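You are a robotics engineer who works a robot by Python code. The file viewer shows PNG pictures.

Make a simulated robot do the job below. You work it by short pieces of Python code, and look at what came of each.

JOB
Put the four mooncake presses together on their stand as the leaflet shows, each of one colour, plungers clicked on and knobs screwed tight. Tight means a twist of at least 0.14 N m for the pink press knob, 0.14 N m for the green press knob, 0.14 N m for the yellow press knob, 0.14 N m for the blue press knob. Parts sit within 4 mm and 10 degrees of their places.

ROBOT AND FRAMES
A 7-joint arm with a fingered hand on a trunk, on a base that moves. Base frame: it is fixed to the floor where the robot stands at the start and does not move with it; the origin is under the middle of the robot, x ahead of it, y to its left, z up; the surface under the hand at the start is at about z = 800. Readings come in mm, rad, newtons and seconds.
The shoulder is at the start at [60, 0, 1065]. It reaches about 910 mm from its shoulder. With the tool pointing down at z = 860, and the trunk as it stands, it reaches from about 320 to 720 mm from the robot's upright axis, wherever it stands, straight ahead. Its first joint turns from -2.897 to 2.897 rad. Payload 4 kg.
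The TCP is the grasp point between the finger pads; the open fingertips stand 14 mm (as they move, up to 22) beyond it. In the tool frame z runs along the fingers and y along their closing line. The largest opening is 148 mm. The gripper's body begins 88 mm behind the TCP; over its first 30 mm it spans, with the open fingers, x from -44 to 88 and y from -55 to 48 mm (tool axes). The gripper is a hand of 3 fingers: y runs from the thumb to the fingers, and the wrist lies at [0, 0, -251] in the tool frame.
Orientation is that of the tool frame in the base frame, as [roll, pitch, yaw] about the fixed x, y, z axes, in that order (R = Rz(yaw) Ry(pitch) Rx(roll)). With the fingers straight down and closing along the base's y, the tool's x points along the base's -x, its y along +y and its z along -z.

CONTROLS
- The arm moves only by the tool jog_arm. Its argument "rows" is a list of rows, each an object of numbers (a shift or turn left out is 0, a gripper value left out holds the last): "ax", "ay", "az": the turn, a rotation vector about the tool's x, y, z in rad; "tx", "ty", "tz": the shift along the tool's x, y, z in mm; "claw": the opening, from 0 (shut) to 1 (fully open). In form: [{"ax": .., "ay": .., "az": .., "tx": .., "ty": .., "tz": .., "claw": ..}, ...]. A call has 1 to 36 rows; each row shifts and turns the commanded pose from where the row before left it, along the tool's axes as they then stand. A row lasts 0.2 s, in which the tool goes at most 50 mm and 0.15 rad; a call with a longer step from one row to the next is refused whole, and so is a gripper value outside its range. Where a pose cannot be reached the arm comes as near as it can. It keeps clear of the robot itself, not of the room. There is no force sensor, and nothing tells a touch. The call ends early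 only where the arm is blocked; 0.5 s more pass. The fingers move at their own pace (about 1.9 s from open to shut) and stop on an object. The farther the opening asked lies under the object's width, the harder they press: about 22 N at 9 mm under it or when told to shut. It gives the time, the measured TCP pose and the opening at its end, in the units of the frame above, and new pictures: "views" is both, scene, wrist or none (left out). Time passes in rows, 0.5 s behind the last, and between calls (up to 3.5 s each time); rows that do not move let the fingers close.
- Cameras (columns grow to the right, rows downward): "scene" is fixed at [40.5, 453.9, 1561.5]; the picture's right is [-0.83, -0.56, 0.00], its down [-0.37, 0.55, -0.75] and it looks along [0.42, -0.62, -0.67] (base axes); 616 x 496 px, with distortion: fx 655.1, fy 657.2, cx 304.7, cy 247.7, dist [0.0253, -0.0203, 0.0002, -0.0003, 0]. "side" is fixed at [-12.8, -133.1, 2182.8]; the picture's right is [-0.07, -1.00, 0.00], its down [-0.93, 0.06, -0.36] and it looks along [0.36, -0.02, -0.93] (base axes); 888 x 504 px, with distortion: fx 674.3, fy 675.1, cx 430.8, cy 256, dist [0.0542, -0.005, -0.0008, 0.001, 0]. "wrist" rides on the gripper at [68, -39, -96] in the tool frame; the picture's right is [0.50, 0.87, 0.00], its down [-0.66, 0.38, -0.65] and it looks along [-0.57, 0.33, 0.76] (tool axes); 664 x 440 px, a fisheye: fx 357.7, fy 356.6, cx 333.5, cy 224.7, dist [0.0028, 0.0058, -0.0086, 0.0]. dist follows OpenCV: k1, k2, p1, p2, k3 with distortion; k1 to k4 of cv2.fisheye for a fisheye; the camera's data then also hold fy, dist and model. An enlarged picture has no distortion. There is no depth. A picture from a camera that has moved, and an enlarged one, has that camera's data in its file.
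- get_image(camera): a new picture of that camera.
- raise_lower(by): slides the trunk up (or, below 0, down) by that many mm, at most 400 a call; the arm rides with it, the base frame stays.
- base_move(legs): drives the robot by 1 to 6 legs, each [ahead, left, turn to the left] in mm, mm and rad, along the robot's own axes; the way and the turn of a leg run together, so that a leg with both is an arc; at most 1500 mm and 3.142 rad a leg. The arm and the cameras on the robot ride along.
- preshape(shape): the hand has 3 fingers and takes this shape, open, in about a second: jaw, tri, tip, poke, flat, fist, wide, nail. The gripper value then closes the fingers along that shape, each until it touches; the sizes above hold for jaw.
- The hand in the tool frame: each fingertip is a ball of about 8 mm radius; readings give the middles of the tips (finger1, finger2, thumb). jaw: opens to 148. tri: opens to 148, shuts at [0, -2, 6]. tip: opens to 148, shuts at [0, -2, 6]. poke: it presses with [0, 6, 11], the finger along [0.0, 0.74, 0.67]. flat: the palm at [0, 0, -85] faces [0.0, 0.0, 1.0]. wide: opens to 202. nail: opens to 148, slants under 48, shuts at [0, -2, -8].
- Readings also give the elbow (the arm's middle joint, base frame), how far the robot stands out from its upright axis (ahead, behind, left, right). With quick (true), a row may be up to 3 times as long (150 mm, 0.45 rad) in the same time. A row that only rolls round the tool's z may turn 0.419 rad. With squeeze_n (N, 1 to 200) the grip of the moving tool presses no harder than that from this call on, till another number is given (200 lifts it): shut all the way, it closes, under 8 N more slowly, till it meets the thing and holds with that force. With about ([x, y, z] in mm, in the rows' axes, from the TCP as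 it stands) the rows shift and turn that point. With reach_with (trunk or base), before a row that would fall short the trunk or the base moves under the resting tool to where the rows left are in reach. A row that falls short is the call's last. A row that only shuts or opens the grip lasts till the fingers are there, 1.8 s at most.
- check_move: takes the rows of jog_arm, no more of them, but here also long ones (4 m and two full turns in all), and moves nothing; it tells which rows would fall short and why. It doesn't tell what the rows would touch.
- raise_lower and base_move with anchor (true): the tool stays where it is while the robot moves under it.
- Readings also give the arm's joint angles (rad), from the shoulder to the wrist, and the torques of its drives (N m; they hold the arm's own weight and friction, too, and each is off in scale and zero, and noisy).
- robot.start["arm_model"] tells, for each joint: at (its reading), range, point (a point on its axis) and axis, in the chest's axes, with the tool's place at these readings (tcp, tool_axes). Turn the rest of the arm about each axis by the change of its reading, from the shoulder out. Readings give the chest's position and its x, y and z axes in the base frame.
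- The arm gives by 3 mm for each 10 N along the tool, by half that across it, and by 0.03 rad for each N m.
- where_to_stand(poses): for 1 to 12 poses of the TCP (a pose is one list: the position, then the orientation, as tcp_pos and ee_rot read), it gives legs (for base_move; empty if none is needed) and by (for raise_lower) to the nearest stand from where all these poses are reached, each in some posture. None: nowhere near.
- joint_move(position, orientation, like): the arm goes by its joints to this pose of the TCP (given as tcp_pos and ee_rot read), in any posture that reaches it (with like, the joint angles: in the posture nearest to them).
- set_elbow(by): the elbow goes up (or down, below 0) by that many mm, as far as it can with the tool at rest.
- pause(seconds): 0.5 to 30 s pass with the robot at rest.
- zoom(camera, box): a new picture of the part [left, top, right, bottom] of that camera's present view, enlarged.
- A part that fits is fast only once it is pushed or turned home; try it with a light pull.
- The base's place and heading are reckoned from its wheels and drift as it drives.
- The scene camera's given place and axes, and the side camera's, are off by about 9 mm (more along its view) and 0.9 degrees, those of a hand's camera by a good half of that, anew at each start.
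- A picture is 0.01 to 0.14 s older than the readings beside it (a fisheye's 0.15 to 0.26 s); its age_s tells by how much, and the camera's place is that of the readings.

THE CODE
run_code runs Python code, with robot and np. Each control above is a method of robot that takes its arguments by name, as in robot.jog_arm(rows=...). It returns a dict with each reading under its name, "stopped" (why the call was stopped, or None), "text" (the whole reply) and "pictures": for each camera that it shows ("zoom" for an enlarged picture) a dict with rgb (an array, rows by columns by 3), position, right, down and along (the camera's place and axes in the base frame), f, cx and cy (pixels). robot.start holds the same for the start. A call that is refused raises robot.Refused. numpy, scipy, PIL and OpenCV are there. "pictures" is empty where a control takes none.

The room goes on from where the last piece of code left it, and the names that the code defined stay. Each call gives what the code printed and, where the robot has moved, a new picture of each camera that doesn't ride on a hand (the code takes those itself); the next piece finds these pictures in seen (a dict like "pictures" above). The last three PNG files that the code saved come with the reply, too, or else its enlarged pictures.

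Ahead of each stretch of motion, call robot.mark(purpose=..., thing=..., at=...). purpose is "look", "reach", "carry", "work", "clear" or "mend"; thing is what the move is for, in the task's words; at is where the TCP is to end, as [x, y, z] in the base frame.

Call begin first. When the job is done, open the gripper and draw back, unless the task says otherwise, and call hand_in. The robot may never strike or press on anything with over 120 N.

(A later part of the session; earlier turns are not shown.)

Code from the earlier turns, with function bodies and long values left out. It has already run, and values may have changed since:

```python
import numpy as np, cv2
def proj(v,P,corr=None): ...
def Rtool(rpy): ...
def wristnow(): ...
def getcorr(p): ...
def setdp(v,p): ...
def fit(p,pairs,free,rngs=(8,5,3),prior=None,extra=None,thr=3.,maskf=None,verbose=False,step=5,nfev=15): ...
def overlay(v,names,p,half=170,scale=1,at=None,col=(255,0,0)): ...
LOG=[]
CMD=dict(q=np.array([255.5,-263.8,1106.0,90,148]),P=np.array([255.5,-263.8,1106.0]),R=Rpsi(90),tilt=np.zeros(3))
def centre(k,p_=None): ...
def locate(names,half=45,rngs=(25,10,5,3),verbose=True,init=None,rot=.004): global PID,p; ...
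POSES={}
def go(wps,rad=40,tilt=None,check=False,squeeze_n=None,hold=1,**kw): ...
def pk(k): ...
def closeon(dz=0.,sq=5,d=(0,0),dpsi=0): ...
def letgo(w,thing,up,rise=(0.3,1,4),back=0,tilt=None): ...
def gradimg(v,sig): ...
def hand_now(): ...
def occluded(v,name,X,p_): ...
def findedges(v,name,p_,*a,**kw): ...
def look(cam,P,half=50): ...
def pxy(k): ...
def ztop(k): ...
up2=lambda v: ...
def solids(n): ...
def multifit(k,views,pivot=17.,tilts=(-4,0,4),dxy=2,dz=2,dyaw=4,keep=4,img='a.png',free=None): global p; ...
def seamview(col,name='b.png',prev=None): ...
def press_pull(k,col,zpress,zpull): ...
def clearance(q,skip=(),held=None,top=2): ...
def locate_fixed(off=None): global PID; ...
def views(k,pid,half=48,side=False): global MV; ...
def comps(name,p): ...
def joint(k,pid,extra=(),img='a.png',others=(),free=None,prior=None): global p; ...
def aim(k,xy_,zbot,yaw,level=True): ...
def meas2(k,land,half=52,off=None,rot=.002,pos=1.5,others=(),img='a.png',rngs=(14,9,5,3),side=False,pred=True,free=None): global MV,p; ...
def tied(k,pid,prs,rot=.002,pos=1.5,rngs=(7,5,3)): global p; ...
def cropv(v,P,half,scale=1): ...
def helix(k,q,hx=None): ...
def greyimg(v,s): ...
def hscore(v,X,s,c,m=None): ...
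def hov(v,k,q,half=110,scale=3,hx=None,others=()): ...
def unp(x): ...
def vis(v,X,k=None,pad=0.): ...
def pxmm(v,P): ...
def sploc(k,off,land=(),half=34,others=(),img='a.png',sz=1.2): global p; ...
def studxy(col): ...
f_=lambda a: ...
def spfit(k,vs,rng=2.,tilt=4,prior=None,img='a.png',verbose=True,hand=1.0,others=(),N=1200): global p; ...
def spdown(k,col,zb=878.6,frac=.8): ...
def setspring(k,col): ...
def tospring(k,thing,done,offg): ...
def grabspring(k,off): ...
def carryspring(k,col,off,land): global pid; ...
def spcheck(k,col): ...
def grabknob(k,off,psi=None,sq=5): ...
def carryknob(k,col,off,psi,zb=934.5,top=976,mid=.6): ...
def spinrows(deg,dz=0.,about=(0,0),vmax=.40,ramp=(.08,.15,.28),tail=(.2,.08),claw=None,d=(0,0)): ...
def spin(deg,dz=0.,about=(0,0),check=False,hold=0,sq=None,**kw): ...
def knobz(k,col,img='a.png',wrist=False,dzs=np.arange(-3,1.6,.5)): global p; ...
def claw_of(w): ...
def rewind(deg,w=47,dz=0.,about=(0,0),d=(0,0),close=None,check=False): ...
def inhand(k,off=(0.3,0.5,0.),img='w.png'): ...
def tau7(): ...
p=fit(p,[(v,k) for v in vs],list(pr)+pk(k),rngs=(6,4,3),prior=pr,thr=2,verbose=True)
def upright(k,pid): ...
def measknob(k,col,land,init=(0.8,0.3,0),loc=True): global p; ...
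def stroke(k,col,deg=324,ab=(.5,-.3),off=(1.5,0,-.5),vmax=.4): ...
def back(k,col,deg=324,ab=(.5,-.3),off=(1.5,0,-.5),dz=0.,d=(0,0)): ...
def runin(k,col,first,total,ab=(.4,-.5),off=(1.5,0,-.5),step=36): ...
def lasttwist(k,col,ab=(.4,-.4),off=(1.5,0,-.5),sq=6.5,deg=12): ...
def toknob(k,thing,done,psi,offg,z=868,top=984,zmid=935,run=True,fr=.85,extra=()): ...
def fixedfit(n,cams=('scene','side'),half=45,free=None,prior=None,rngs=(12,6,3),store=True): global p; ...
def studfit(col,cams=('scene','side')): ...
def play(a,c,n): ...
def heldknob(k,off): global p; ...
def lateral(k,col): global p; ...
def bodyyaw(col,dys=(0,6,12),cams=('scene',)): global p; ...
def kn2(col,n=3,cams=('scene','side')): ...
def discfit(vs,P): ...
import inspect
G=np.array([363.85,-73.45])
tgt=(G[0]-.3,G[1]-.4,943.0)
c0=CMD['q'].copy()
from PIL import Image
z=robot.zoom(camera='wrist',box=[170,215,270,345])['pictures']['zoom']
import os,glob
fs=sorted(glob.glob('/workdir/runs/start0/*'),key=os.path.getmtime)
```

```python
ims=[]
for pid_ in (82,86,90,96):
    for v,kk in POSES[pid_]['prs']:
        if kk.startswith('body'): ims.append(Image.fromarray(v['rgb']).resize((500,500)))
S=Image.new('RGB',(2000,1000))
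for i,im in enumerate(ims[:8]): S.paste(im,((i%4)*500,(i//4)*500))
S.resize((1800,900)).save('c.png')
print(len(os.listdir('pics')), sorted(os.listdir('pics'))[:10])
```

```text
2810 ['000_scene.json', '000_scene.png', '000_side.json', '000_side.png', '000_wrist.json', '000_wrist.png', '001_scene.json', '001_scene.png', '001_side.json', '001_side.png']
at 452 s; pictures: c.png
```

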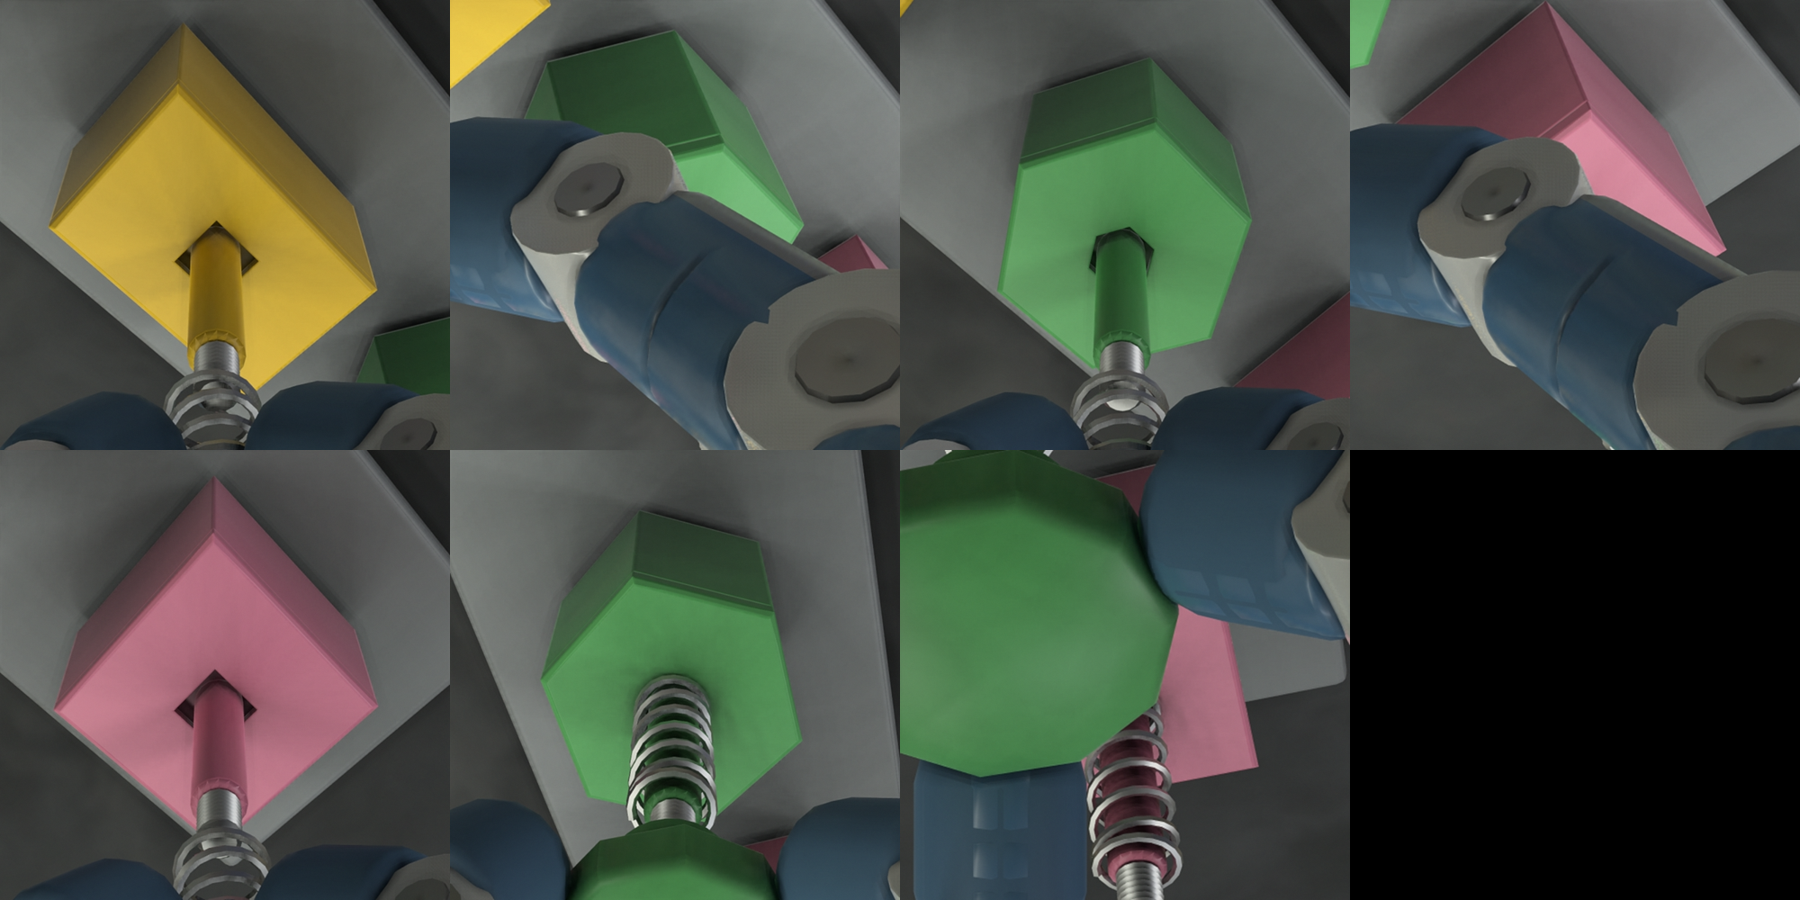

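```python
import re
src=''.join(open(f).read() for f in ['lib.py','lib2.py','lib3.py','lib4.py'])
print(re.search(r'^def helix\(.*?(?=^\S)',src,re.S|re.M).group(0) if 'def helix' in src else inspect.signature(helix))
def rings(v,c,specs,at,half=110,scale=3):
    setdp(v,p); cc=getcorr(p); im=Image.fromarray(np.asarray(v['rgb']).astype(np.uint8))
    u0,w0=(proj(v,at,cc)-half).astype(int)
    im=np.ascontiguousarray(np.asarray(im.crop((u0,w0,u0+2*half,w0+2*half)).resize((2*half*scale,)*2,Image.LANCZOS))).copy()
    a=np.linspace(0,2*np.pi,40,endpoint=False)
    for r_,z_,col in specs:
        V=np.c_[c[0]+r_*np.cos(a),c[1]+r_*np.sin(a),np.full(40,z_)]
        for u in (proj(v,V,cc)-[u0,w0]+.5)*scale-.5: cv2.circle(im,(int(u[0]*16),int(u[1]*16)),20,col,-1,cv2.LINE_AA,4)
    return im
import cv2
v=[v for v,kk in POSES[96]['prs'] if kk=='body_pink'][0]
c=(386.7,13.9)
im1=rings(v,c,[],(c[0],c[1],915))
im2=rings(v,c,[(5.16,918.87,(0,255,0)),(7.5,916.6,(255,0,0)),(7.5,919.,(0,0,255))],(c[0],c[1],915))
Image.fromarray(np.hstack([im1,im2])).save('c.png')
```

```text
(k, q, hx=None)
at 452 s; pictures: c.png
```

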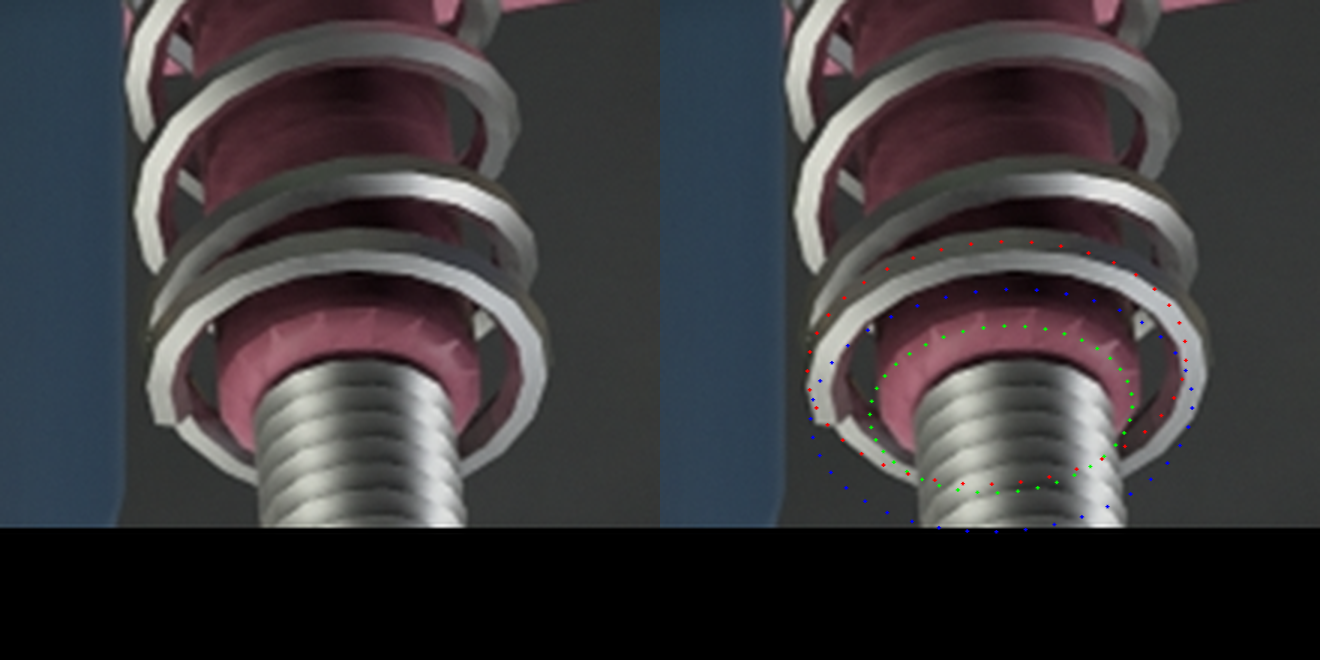

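```python
import json
fs=sorted([f for f in os.listdir('pics') if f.endswith('.json')],key=lambda f:int(f.split('_')[0]))
print(len(fs),fs[-12:])
print(open('pics/'+fs[-1]).read()[:900])
print({a:(b if not hasattr(b,'shape') else b.shape) for a,b in z.items()})
```

```text
1405 ['1461_zoom.json', '1464_wrist.json', '1465_zoom.json', '1466_zoom.json', '1467_zoom.json', '1468_zoom.json', '1469_zoom.json', '1470_zoom.json', '1471_wrist.json', '1472_scene.json', '1472_side.json', '1473_zoom.json']
{"position": [327.0, -4.6, 1036.5], "right": [0.8701, 0.4929, 0.0004], "down": [0.3736, -0.6601, 0.6517], "along": [0.3214, -0.5669, -0.7585], "f": 1629.6, "cx": 896.1, "cy": 47.2, "age_s": 0.198}
{'position': (3,), 'right': (3,), 'down': (3,), 'along': (3,), 'f': 1629.6, 'cx': 896.1, 'cy': 47.2, 'age_s': 0.198, 'rgb': (664, 664, 3)}
at 452 s; pictures: none, as the robot has not moved
```

```python
J={f:json.load(open('pics/'+f)) for f in fs[-620:]}
camoff=np.array([68,-39,-96.])
LP=[(r_['t'],np.array(r_['tcp_pos'])+Rtool(r_['ee_rot'])@camoff,Rtool(r_['ee_rot'])@np.array([-.57,.33,.76]),c_,r_) for c_,r_ in LOG if r_['t']>236]
BY={}; tcur=None
for f,j in J.items():
    P_=np.array(j['position'])
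    cam='scene' if abs(P_[2]-1561.5)<5 else 'side' if P_[2]>2000 else 'wrist'
    if cam=='wrist':
        ds=[np.linalg.norm(P_-a[1])+100*np.linalg.norm(np.array(j['along'])-a[2])+(5 if (tcur and a[0]<tcur) else 0) for a in LP]; i=int(np.argmin(ds))
        if ds[i]<2.5: tcur=LP[i][0]
    BY.setdefault(tcur,[]).append((f,cam))
for t_,l in BY.items(): print(t_,[f.split('.')[0].replace('_zoom','z').replace('_wrist','W').replace('_scene','S').replace('_side','D')+(c[:2] if 'zoom' in f else '') for f,c in l][:22])
```

```text
None ['801zsc', '802zsi', '803D', '803S', '806W', '807zwr', '808zwr', '809zsc', '810zsi', '811W', '812S', '812D', '815W', '816zwr', '817zwr', '818W', '819zwr', '820zsc', '821zwr', '822D', '822S', '825W']
237.5 ['995W', '996zwr', '997W', '998zwr', '999zsc', '1000zsi', '1001zwr', '1002S', '1002D']
240.7 ['1004W', '1005zwr', '1006zwr', '1007W', '1008zwr', '1009zsc', '1010zwr', '1011zwr', '1012W', '1013D', '1013S']
242.0 ['1015W', '1016zwr', '1017zsc', '1018zwr', '1019zwr', '1020S', '1020D']
243.3 ['1022W', '1023zwr', '1024zsc', '1025zwr', '1026zwr', '1027D', '1027S', '1030W', '1031zwr', '1032zsc', '1033zwr', '1034zwr', '1035zwr', '1036W', '1037S', '1037D', '1039zsc', '1040W', '1041W', '1042S', '1042D', '1045zsc']
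253.5 ['1046W', '1047zwr', '1048zwr', '1049zwr', '1050W', '1051D', '1051S', '1054zsc']
258.7 ['1055W', '1056zwr', '1057W', '1058D', '1058S', '1059W', '1060zwr']
264.4 ['1062W', '1063zwr', '1064zsc', '1066zsc']
268.6 ['1067W', '1068zwr', '1069W', '1070S', '1070D', '1072zsc']
274.3 ['1073W', '1074zwr', '1076zsc', '1077W', '1078zwr', '1079W', '1080S', '1080D']
279.2 ['1082W', '1083zwr', '1084W']
280.9 ['1086W', '1087zwr', '1088W', '1089D', '1089S', '1090zsc']
282.2 ['1092W', '1093zwr', '1094W', '1095zsc', '1096zsi', '1097zsi', '1098zsc', '1099zsc', '1100D', '1100S']
288.7 ['1103W', '1104zwr', '1105zsc', '1106W', '1107D', '1107S']
291.2 ['1110W', '1111zwr', '1112zsc', '1113zsi', '1114D', '1114S', '1115W', '1116zwr', '1117zsc', '1120W', '1121zwr', '1122zwr', '1123zwr', '1124zwr', '1125zsc', '1126S', '1126D']
297.1 ['1128W', '1129zwr', '1130zwr', '1131zwr', '1132zsc', '1133D', '1133S', '1135zsc']
298.7 ['1136W', '1137zwr', '1138W', '1139S', '1139D', '1142zsc']
302.7 ['1143W', '1144zwr', '1145W', '1146D', '1146S', '1149zsc']
308.3 ['1150W', '1151zwr', '1152W', '1153S', '1153D']
312.3 ['1155W', '1156zwr', '1157W', '1159zsc']
318.0 ['1160W', '1161zwr', '1162W']
322.1 ['1164W', '1165zwr', '1166W', '1168zsc']
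327.9 ['1169W', '1170zwr', '1171W', '1172D', '1172S']
331.1 ['1174W', '1175zwr', '1176W', '1177zsc', '1178D', '1178S', '1180W', '1181zwr', '1182W', '1183zsc', '1184D', '1184S', '1185zsc', '1186zwr', '1187zsi', '1188zsc']
333.7 ['1190W', '1191zwr', '1192W']
334.9 ['1194W', '1195zwr', '1196W', '1198W', '1199zwr', '1200W']
337.6 ['1202W', '1203zwr', '1204W', '1205zsc', '1206S', '1206D', '1208zsc']
341.8 ['1209W', '1210zwr', '1211zwr', '1212zwr', '1213zsc', '1214zsi', '1215zsc', '1216zsc', '1217zsc', '1218D', '1218S']
343.3 ['1220W', '1221zwr', '1222W']
344.7 ['1224W', '1225zwr', '1226W']
346.0 ['1228W', '1229zwr', '1230W']
347.5 ['1232W', '1233zwr', '1234W', '1235zsc', '1236S', '1236D', '1237zsc']
349.2 ['1239W', '1240zwr', '1241W', '1242zsc', '1243D', '1243S']
354.2 ['1246W', '1247zwr', '1248W', '1249D', '1249S', '1250zsc', '1251zsi', '1252zsc', '1253zsi', '1254zsc', '1255zsi', '1256zsc', '1257zsi', '1258zsc', '1259zsi', '1260zsc', '1261zsi', '1262zsc', '1263zsc', '1264zsc', '1265zsc', '1266zsi']
355.2 ['1269W', '1270zwr', '1271zsc', '1272D', '1272S', '1275W', '1276zwr', '1277zwr', '1278zwr', '1279zwr', '1280zsc', '1281D', '1281S']
360.7 ['1283W', '1284zwr', '1285zsc', '1286zwr', '1287D', '1287S', '1289zsc']
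362.4 ['1290W', '1291zwr', '1292W', '1293S', '1293D']
366.4 ['1296W', '1297zwr', '1298W', '1301zsc']
372.1 ['1302W', '1303zwr', '1304W', '1305S', '1305D']
385.9 ['1308W', '1309zwr', '1310W', '1312zsc', '1313W', '1314zwr', '1315W', '1317W', '1318zwr', '1319W', '1321zsc']
391.6 ['1322W', '1323zwr', '1324W', '1325S', '1325D']
394.5 ['1327W', '1328zwr', '1329W', '1330zsc', '1331zsc', '1332D', '1332S']
395.8 ['1334W', '1335zwr', '1336W', '1337zsc', '1338zsc', '1339zsc', '1340zsc', '1341S', '1341D']
397.1 ['1343W', '1344zwr', '1345W', '1346zsc', '1347D', '1347S']
402.4 ['1350W', '1351zwr', '1352W', '1353S', '1353D', '1354zsc', '1355zsi', '1356zsc', '1357zsi', '1358zsc', '1359zsi', '1360zsc', '1361zsi', '1362zsc']
403.5 ['1365W', '1366zwr', '1367zsc', '1368S', '1368D', '1370D', '1370S']
408.8 ['1372W', '1373zwr', '1374W', '1375zwr', '1376zsc', '1377zwr', '1378zsc', '1379zsi', '1380zsc', '1381zsi', '1382zsc', '1383zsi', '1384S', '1384D', '1386zsc', '1387W', '1388zwr', '1389W', '1390D', '1390S']
414.3 ['1393W', '1394zwr', '1395W', '1398zsc']
420.1 ['1399W', '1400zwr', '1401W', '1402D', '1402S']
424.1 ['1404W', '1405zwr', '1406W', '1408zsc']
440.0 ['1409W', '1410zwr', '1411W', '1413W', '1414zwr', '1415W', '1417zsc', '1418W', '1419zwr', '1420W', '1421S', '1421D', '1423W', '1424zwr', '1425W']
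443.8 ['1427W', '1428zwr', '1429W']
445.2 ['1431W', '1432zwr', '1433W', '1434zsc', '1435S', '1435D', '1436zsc', '1437zsi', '1438zsc', '1439zsi', '1440zsc', '1441zsi', '1442zsc', '1443zsi', '1444zsc', '1445zsi', '1446zsc', '1447zsi', '1448zsc', '1449W', '1450zwr', '1451W']
447.0 ['1453W', '1454zwr', '1455W', '1456zsc', '1457S', '1457D', '1458zsc', '1459zsi', '1460zsc', '1461zsi']
451.5 ['1464W', '1465zwr', '1466zwr', '1467zsc', '1468zsi', '1469zsc', '1470zsi', '1471W', '1472S', '1472D', '1473zwr']
at 452 s; pictures: none, as the robot has not moved
```

```python
from PIL import ImageDraw
def old(n,kind='zoom'):
    j=json.load(open('pics/%03d_%s.json'%(n,kind))); j['rgb']=np.asarray(Image.open('pics/%03d_%s.png'%(n,kind)).convert('RGB'))
    for a in ('position','right','down','along'): j[a]=np.array(j[a])
    P_=j['position']; j['cam']='scene' if abs(P_[2]-1561.5)<5 else 'side' if P_[2]>2000 else 'wrist'; return j
def contact(ns,name,cols=4,size=480,kind='zoom'):
    ims=[Image.fromarray(old(n,kind)['rgb']) for n in ns]; h=int(size*ims[0].size[1]/ims[0].size[0])
    S=Image.new('RGB',(cols*size,h*((len(ns)+cols-1)//cols)))
    for i,(n,im) in enumerate(zip(ns,ims)):
        im=im.resize((size,h),Image.LANCZOS); ImageDraw.Draw(im).text((5,5),str(n),fill=(255,0,0)); S.paste(im,((i%cols)*size,(i//cols)*h))
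    S.save(name)
contact([1170,1175,1181,1191,1195,1199,1203,1221],'a.png',size=450)
contact([1168,1177,1183,1205,1208,1235,1242,1250],'b.png',size=450)
```

```text
at 452 s; pictures: a.png, b.png
```

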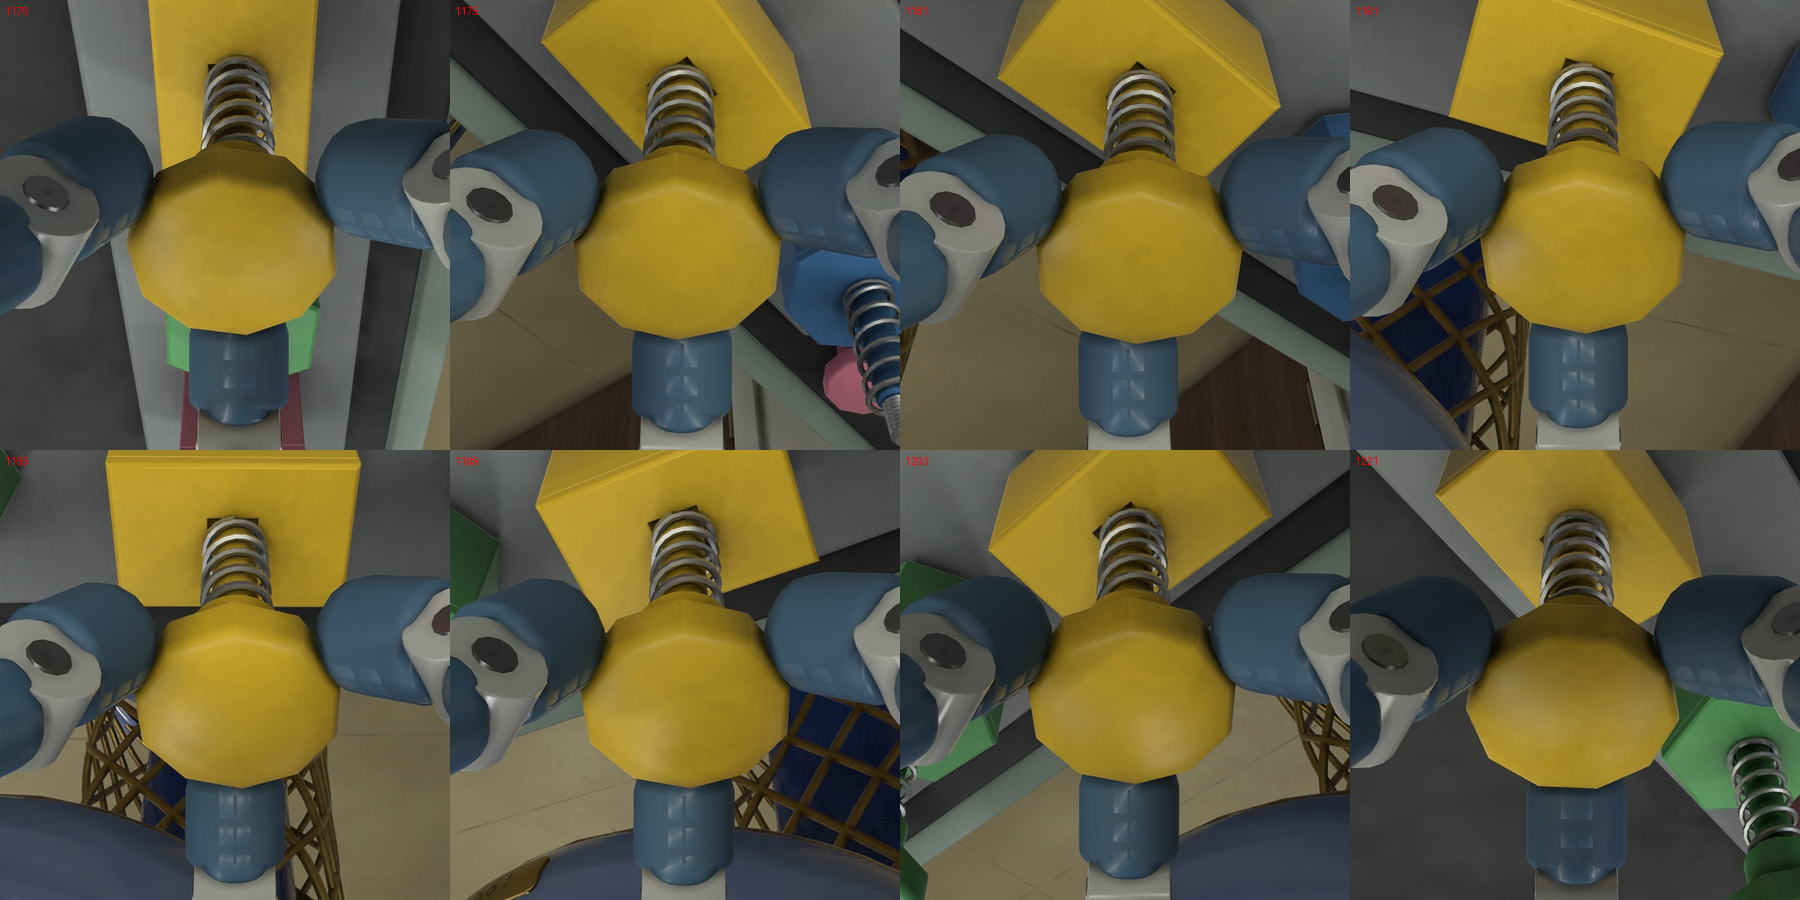

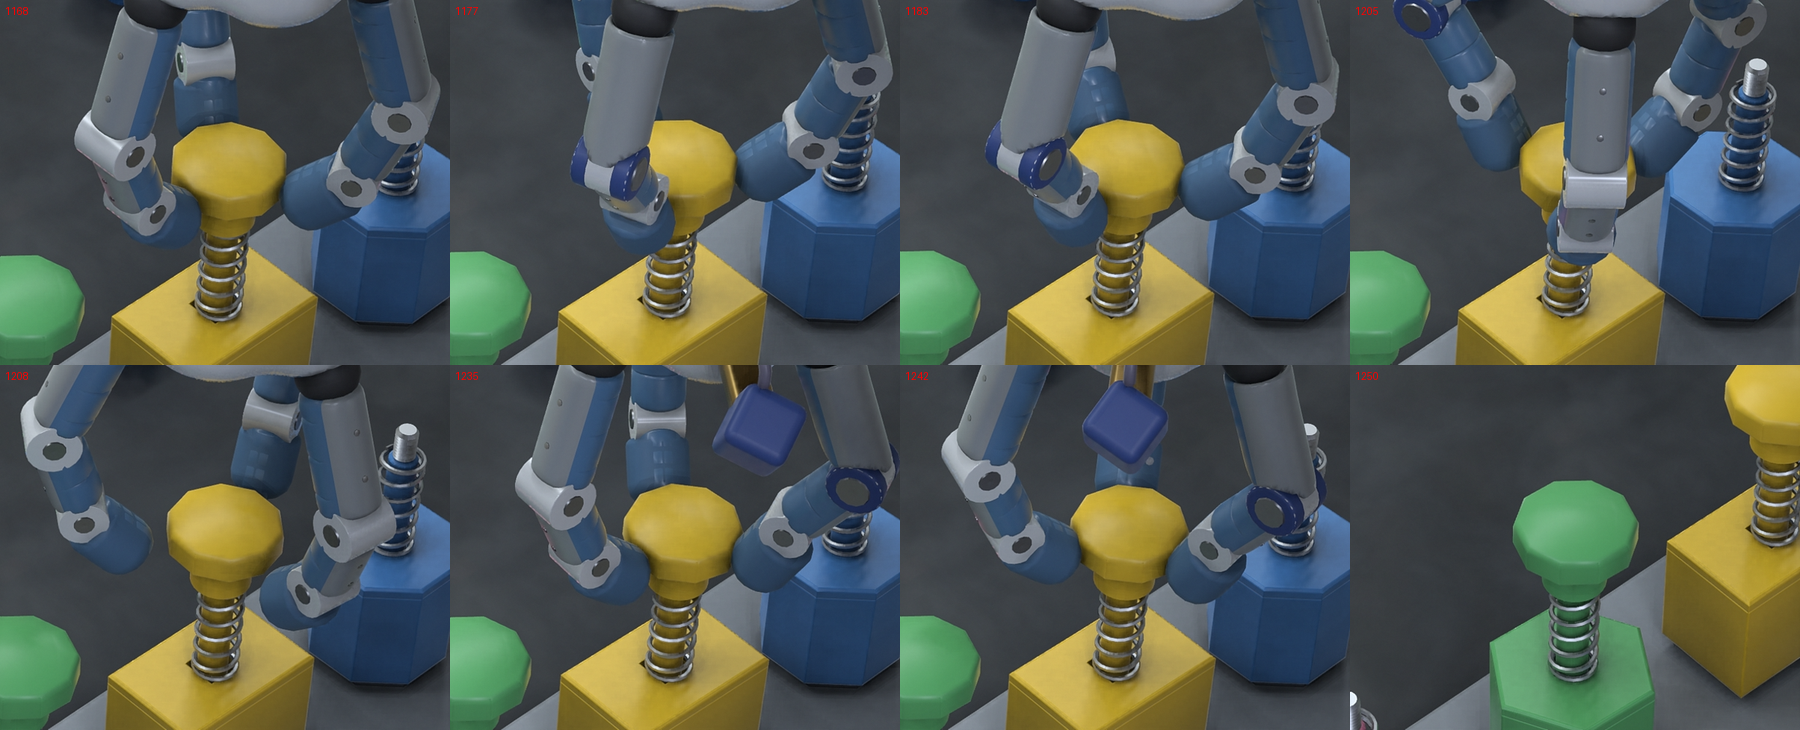

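```python
vy=old(1473); vy['pid']=166
q=dict(p)
q=fit(q,[(vy,'kn_yellow')]+[(look(c_,centre('kn_yellow'),32),'kn_yellow') for c_ in ('side',)],['kn_yellow'+s for s in ('.x','.y','.dz','.yaw')],rngs=(14,7,3),thr=2)
print([round(float(q[s]),2) for s in pk('kn_yellow')],q['zmat']+q['kn_yellow.dz'],q['_info'])
c=(q['kn_yellow.x'],q['kn_yellow.y']); zb=q['zmat']+q['kn_yellow.dz']
im1=rings(vy,c,[(10.48,zb,(255,0,0))],(c[0],c[1],917),half=150,scale=3)
im2=np.asarray(overlay(vy,['kn_yellow'],q,300,1.5))
Image.fromarray(np.hstack([im1,im2])[::-1,::-1]).save('a.png')
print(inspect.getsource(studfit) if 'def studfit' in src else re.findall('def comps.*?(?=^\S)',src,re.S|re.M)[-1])
```

```text
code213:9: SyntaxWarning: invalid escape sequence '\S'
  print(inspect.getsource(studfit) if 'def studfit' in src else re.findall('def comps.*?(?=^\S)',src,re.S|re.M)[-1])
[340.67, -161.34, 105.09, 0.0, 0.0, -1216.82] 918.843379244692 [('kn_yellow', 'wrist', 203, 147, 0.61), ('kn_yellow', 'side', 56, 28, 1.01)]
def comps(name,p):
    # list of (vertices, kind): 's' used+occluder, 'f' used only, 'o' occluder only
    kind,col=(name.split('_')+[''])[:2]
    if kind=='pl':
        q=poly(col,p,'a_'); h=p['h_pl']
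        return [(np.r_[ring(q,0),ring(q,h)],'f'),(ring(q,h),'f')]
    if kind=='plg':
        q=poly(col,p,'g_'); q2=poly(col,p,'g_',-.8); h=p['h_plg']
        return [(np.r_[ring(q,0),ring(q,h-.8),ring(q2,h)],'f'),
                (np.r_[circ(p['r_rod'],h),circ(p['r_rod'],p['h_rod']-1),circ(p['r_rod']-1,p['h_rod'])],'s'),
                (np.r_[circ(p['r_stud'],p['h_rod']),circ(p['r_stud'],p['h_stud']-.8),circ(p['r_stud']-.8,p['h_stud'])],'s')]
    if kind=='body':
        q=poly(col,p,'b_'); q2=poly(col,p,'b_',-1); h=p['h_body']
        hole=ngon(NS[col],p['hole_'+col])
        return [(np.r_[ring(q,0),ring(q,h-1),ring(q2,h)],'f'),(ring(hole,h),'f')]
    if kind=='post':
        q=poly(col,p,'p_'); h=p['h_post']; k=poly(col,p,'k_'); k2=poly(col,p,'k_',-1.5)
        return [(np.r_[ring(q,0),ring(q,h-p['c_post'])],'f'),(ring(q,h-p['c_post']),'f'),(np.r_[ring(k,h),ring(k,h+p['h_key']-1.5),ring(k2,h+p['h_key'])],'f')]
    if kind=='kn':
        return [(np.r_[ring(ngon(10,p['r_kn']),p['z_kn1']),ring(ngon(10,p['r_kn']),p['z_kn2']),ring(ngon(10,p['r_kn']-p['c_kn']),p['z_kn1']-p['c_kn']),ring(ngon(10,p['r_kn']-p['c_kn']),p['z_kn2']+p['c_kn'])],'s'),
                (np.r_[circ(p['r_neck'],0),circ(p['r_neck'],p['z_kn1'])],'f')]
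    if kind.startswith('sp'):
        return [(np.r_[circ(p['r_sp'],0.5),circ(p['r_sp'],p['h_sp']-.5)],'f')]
at 452 s; pictures: a.png
```

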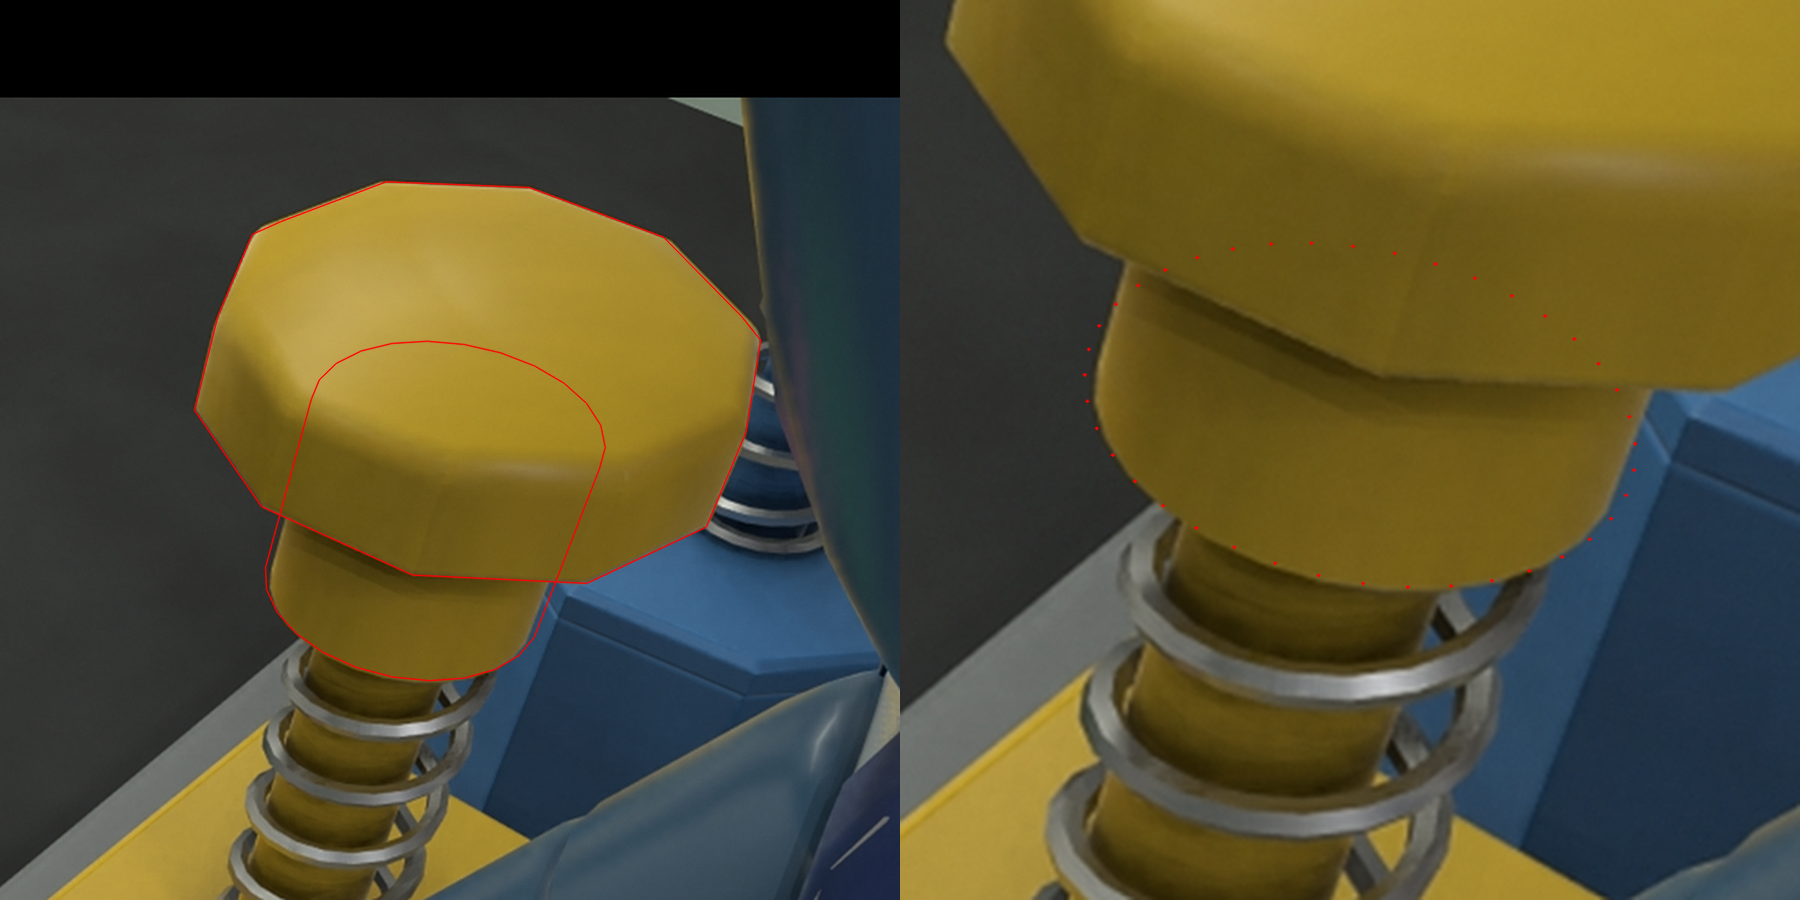

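```python
def cropat(v,P,hw=16,hh=30,S=9):
    cc=getcorr(p); u=proj(v,np.array(P,float),cc); s=np.linalg.norm(proj(v,np.array(P,float)+np.array(v['right']),cc)-u)
    im=Image.fromarray(v['rgb']).transform((int(2*hw*S),int(2*hh*S)),Image.EXTENT,(u[0]+.5-hw*s,u[1]+.5-hh*s,u[0]+.5+hw*s,u[1]+.5+hh*s),Image.BICUBIC)
    return im
def strip(ns,P,name,**kw):
    ims=[]
    for n in ns:
        v=old(n) if isinstance(n,int) else n
        im=cropat(v,P,**kw); d=ImageDraw.Draw(im); d.text((3,3),str(n) if isinstance(n,int) else 'now',fill=(255,0,0)); ims.append(np.asarray(im))
    A=np.hstack(ims).copy(); A[::45,::6]=(255,0,0); Image.fromarray(A).save(name)
strip([1125,1149,1168,1177,1183,1208,1235,1242],(341.3,-161.2,900),'a.png',hw=13,hh=25,S=9)
strip([1289,1301,1312,1321,1330,1337,1346,look('scene',centre('kn_blue')-[0,0,20],40)],(318.6,-248.2,900),'b.png',hw=13,hh=25,S=9)
strip([1376,1386,1398,1408,1417,1434,1456,look('scene',centre('kn_pink')-[0,0,20],40)],(386.6,13.8,900),'c.png',hw=13,hh=25,S=9)
```

```text
at 452 s; pictures: a.png, b.png, c.png
```

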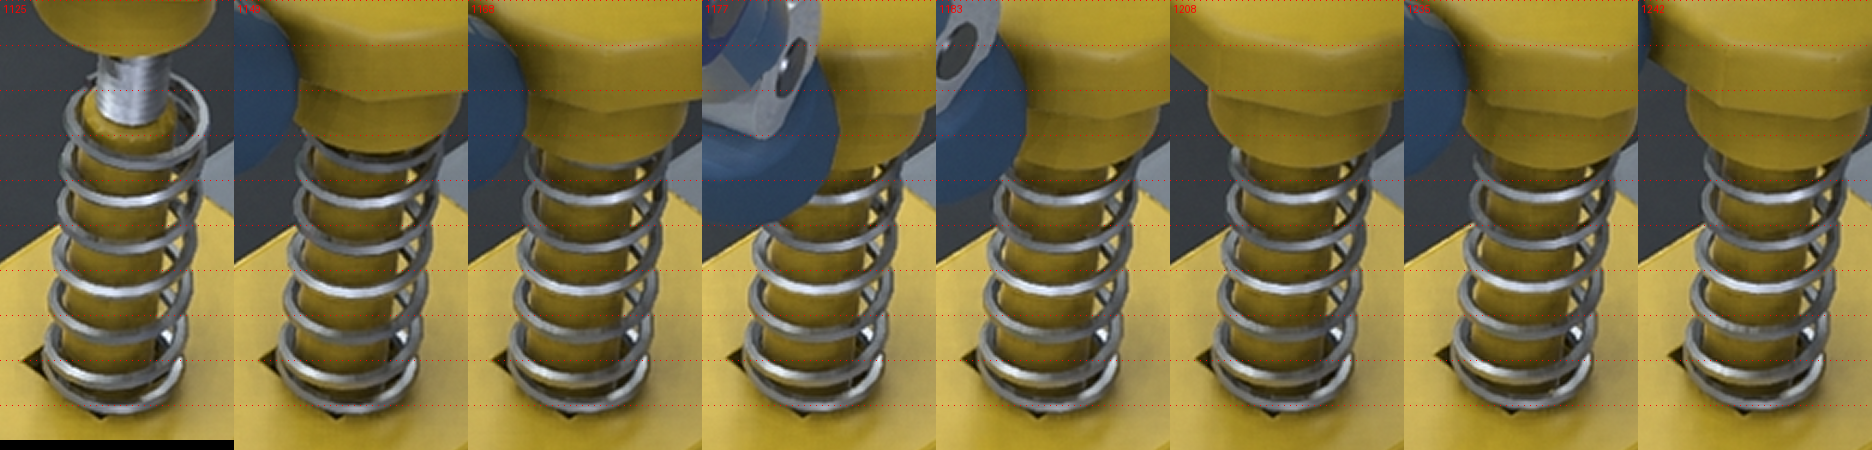

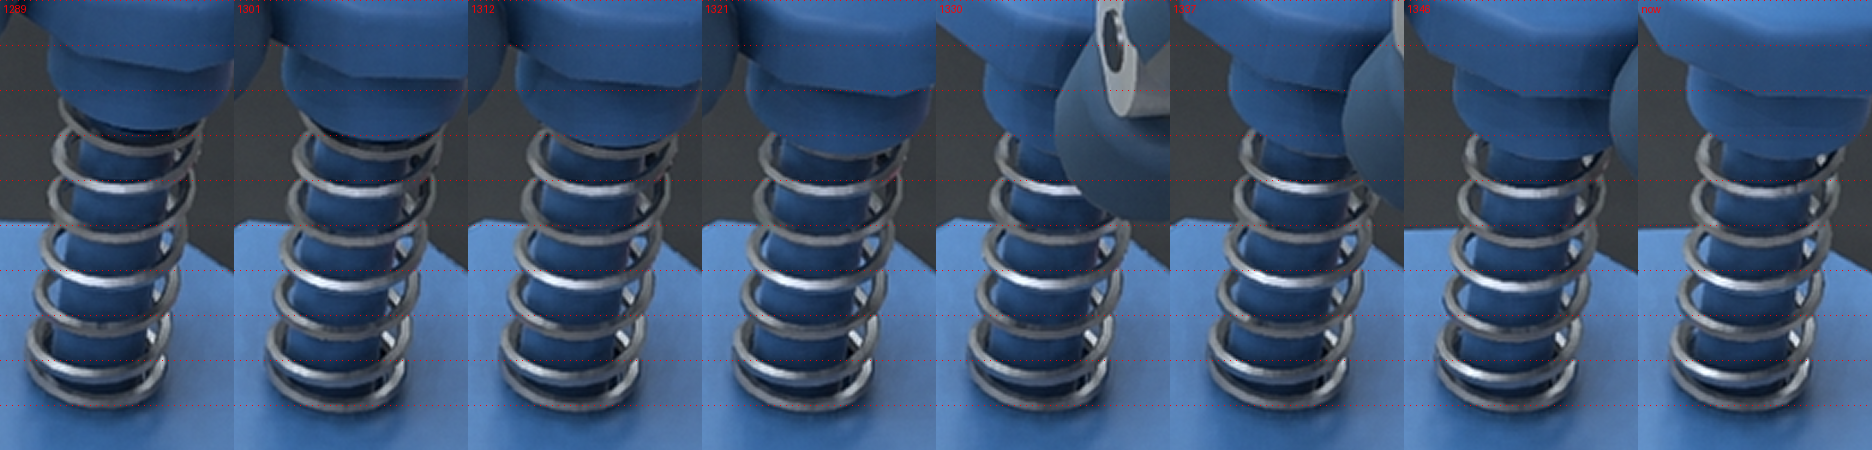

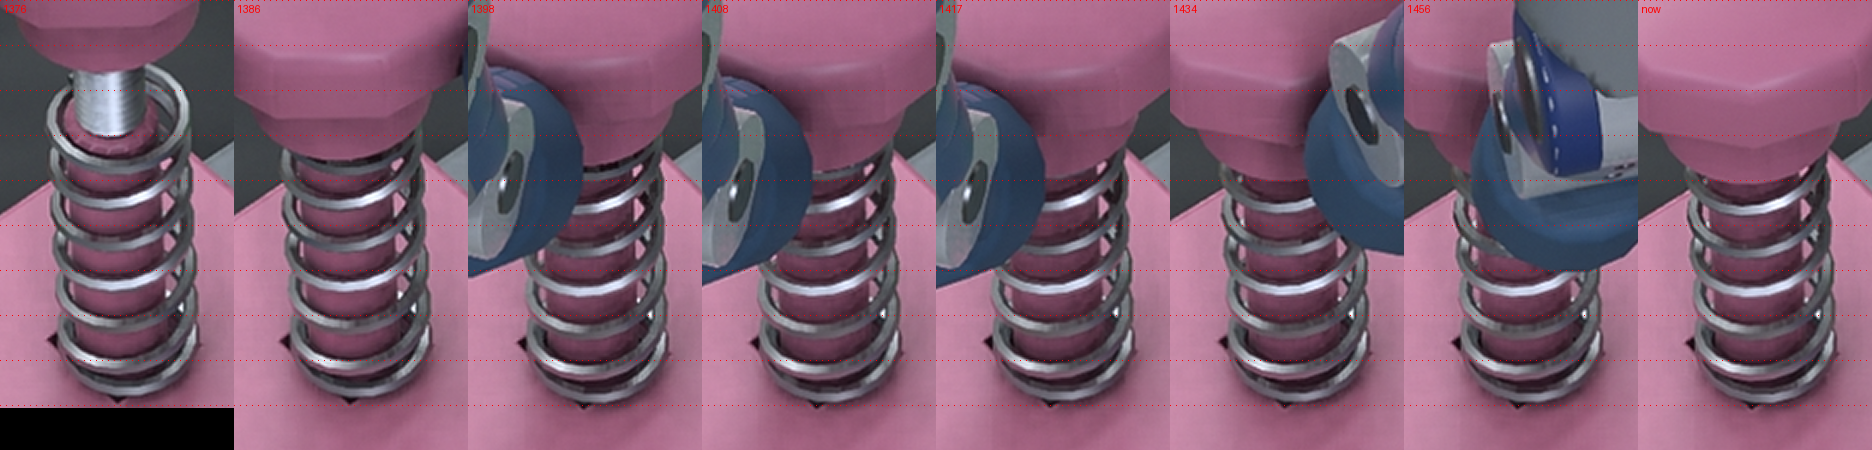

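```python
def refit(k_,ns,dz0=105.8,show=None,extra=()):
    vs=[old(n) if isinstance(n,int) else n for n in ns]; best=None
    for dy in (0,9,18,27):
        q=dict(p); q[k_+'.dz']=dz0; q[k_+'.yaw']+=dy; q[k_+'.rx']=q[k_+'.ry']=0.
        q=fit(q,[(v,k_) for v in vs],[k_+s for s in ('.x','.y','.dz','.yaw')],rngs=(14,7,3),thr=2)
        n=sum(i[3]-30*(i[4] or 3) for i in q['_info'])
        if best is None or n>best[0]: best=(n,q)
    q=best[1]; print(k_,[n if isinstance(n,int) else 'now' for n in ns],np.round([q[k_+'.x'],q[k_+'.y']],2),'bottom',round(q['zmat']+q[k_+'.dz'],2),'yaw',round(q[k_+'.yaw']%36,1),[i[1:] for i in q['_info']])
    return q
refit('kn_yellow',[1185,1187]); refit('kn_yellow',[1183,1187]); refit('kn_yellow',[1213,1214]); refit('kn_yellow',[1208,1214])
for c_ in ('green','yellow','blue'):
    refit('kn_'+c_,[look(cm,centre('kn_'+c_),32) for cm in ('scene','side')])
contact([1185,1187,1188,1213,1214,1215,1216,1217],'a.png',size=400)
```

```text
kn_yellow [1185, 1187] [ 342.4  -164.58] bottom 915.97 yaw 3.3 [('scene', 63, 40, 0.43), ('side', 23, 16, 0.68)]
kn_yellow [1183, 1187] [ 342.35 -164.57] bottom 916.07 yaw 3.7 [('scene', 67, 43, 0.54), ('side', 24, 15, 0.57)]
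kn_yellow [1213, 1214] [ 341.18 -161.06] bottom 919.58 yaw 34.8 [('scene', 86, 82, 0.29), ('side', 30, 23, 0.57)]
kn_yellow [1208, 1214] [ 341.15 -161.04] bottom 919.63 yaw 35.0 [('scene', 86, 81, 0.32), ('side', 30, 23, 0.54)]
kn_green ['now', 'now'] [363.79 -73.35] bottom 919.47 yaw 17.7 [('scene', 83, 79, 0.24), ('side', 9, 7, 0.03)]
kn_yellow ['now', 'now'] [ 341.05 -161.51] bottom 919.3 yaw 7.2 [('scene', 55, 52, 0.27), ('side', 55, 55, 0.2)]
kn_blue ['now', 'now'] [ 318.11 -248.26] bottom 919.66 yaw 14.3 [('scene', 83, 80, 0.41), ('side', 57, 52, 0.19)]
at 452 s; pictures: a.png
```

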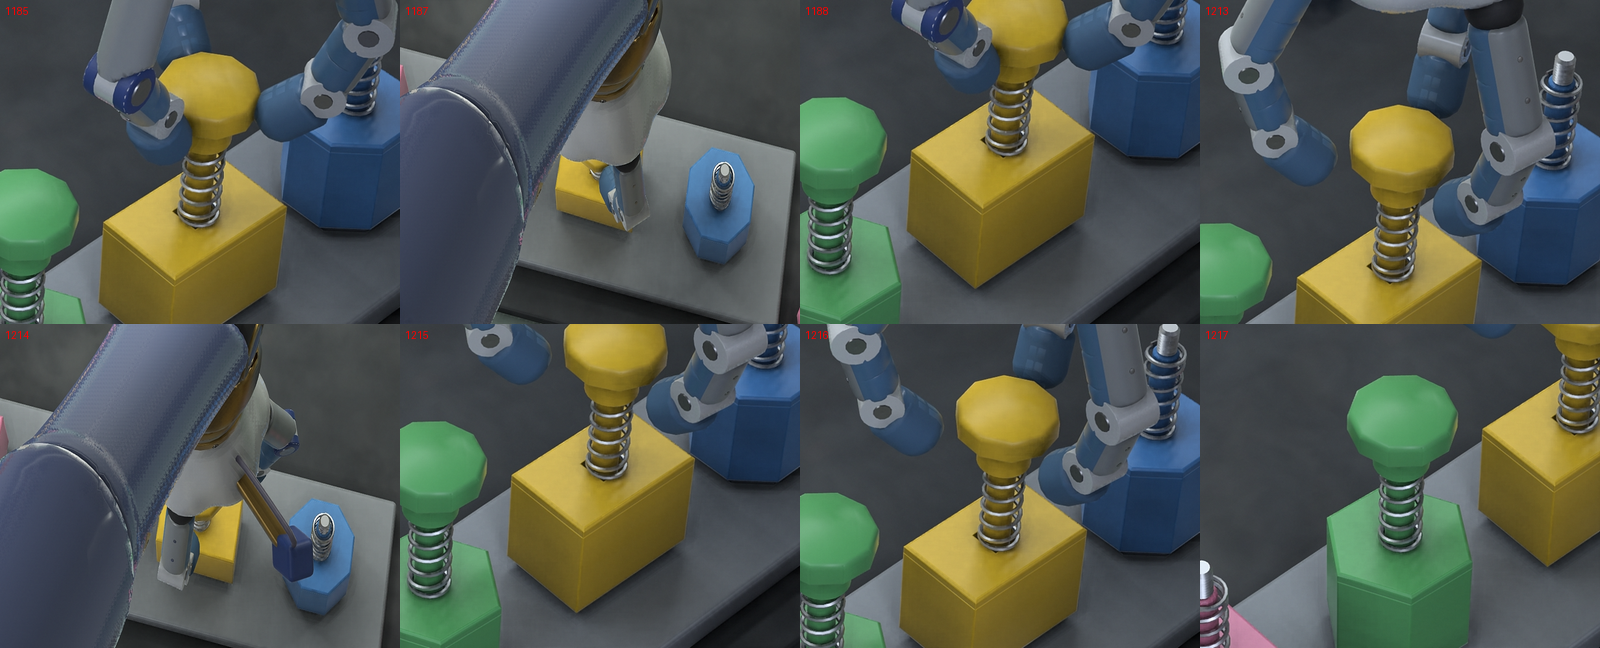

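```python
vw=look('wrist',centre('kn_pink'),32); vw['pid']=166
refit('kn_pink',[look('scene',centre('kn_pink'),32),vw])
robot.mark(purpose='mend',thing='green press knob',at=[float(CMD['q'][0]-1),float(CMD['q'][1]),float(CMD['q'][2]+1)])
closeon(1.0,4,d=(-1.0,0))
k='kn_green'; off=(1.35,.5,-1.4)
knobz(k,'green'); inhand(k,off=off); bodyyaw('green',dys=(-3,0,3))
print(p[k+'.yaw']%36)
```

```text
kn_pink ['now', 'now'] [387.07  13.67] bottom 919.71 yaw 2.8 [('scene', 95, 37, 1.4), ('wrist', 192, 162, 0.34)]
t 452.8 stopped None tcp [365.2, -74.4, 941.8] err [ 2.6 -0.5 -2.2] roterr [ 0.12  0.09 -0.62] psi -0.62 w 34.0
   tips [[21.2, 11.8, 5.7], [-22.6, 13.3, 5.6], [0.2, -25.1, 6.1]] q [0.229, 0.072, -0.01, 2.292, 0.003, 0.778, -0.232] tau [0.61, -6.69, -0.15, -4.32, 0.02, -0.07, -0.09] chest 1064.7
kn_green scene: bottom 918.94 yaw -1242.2 slip 0.2 xy [-0.04 -0.02] [('kn_green', 'scene', 66, 62, 0.24)]
wrist: knob in hand [ 0.42  0.43 22.81] yaw against hand -17.4 [('kn_green', 'wrist', 136, 117, 0.38)]
body_green [363.65, -73.1, 18.83, 0.93, 0.83, 41.54] [('body_green', 'scene', 150, 125, 0.37)]
17.813008943632212
at 453 s; pictures: scene, side, a.png, w.png, b.png
```

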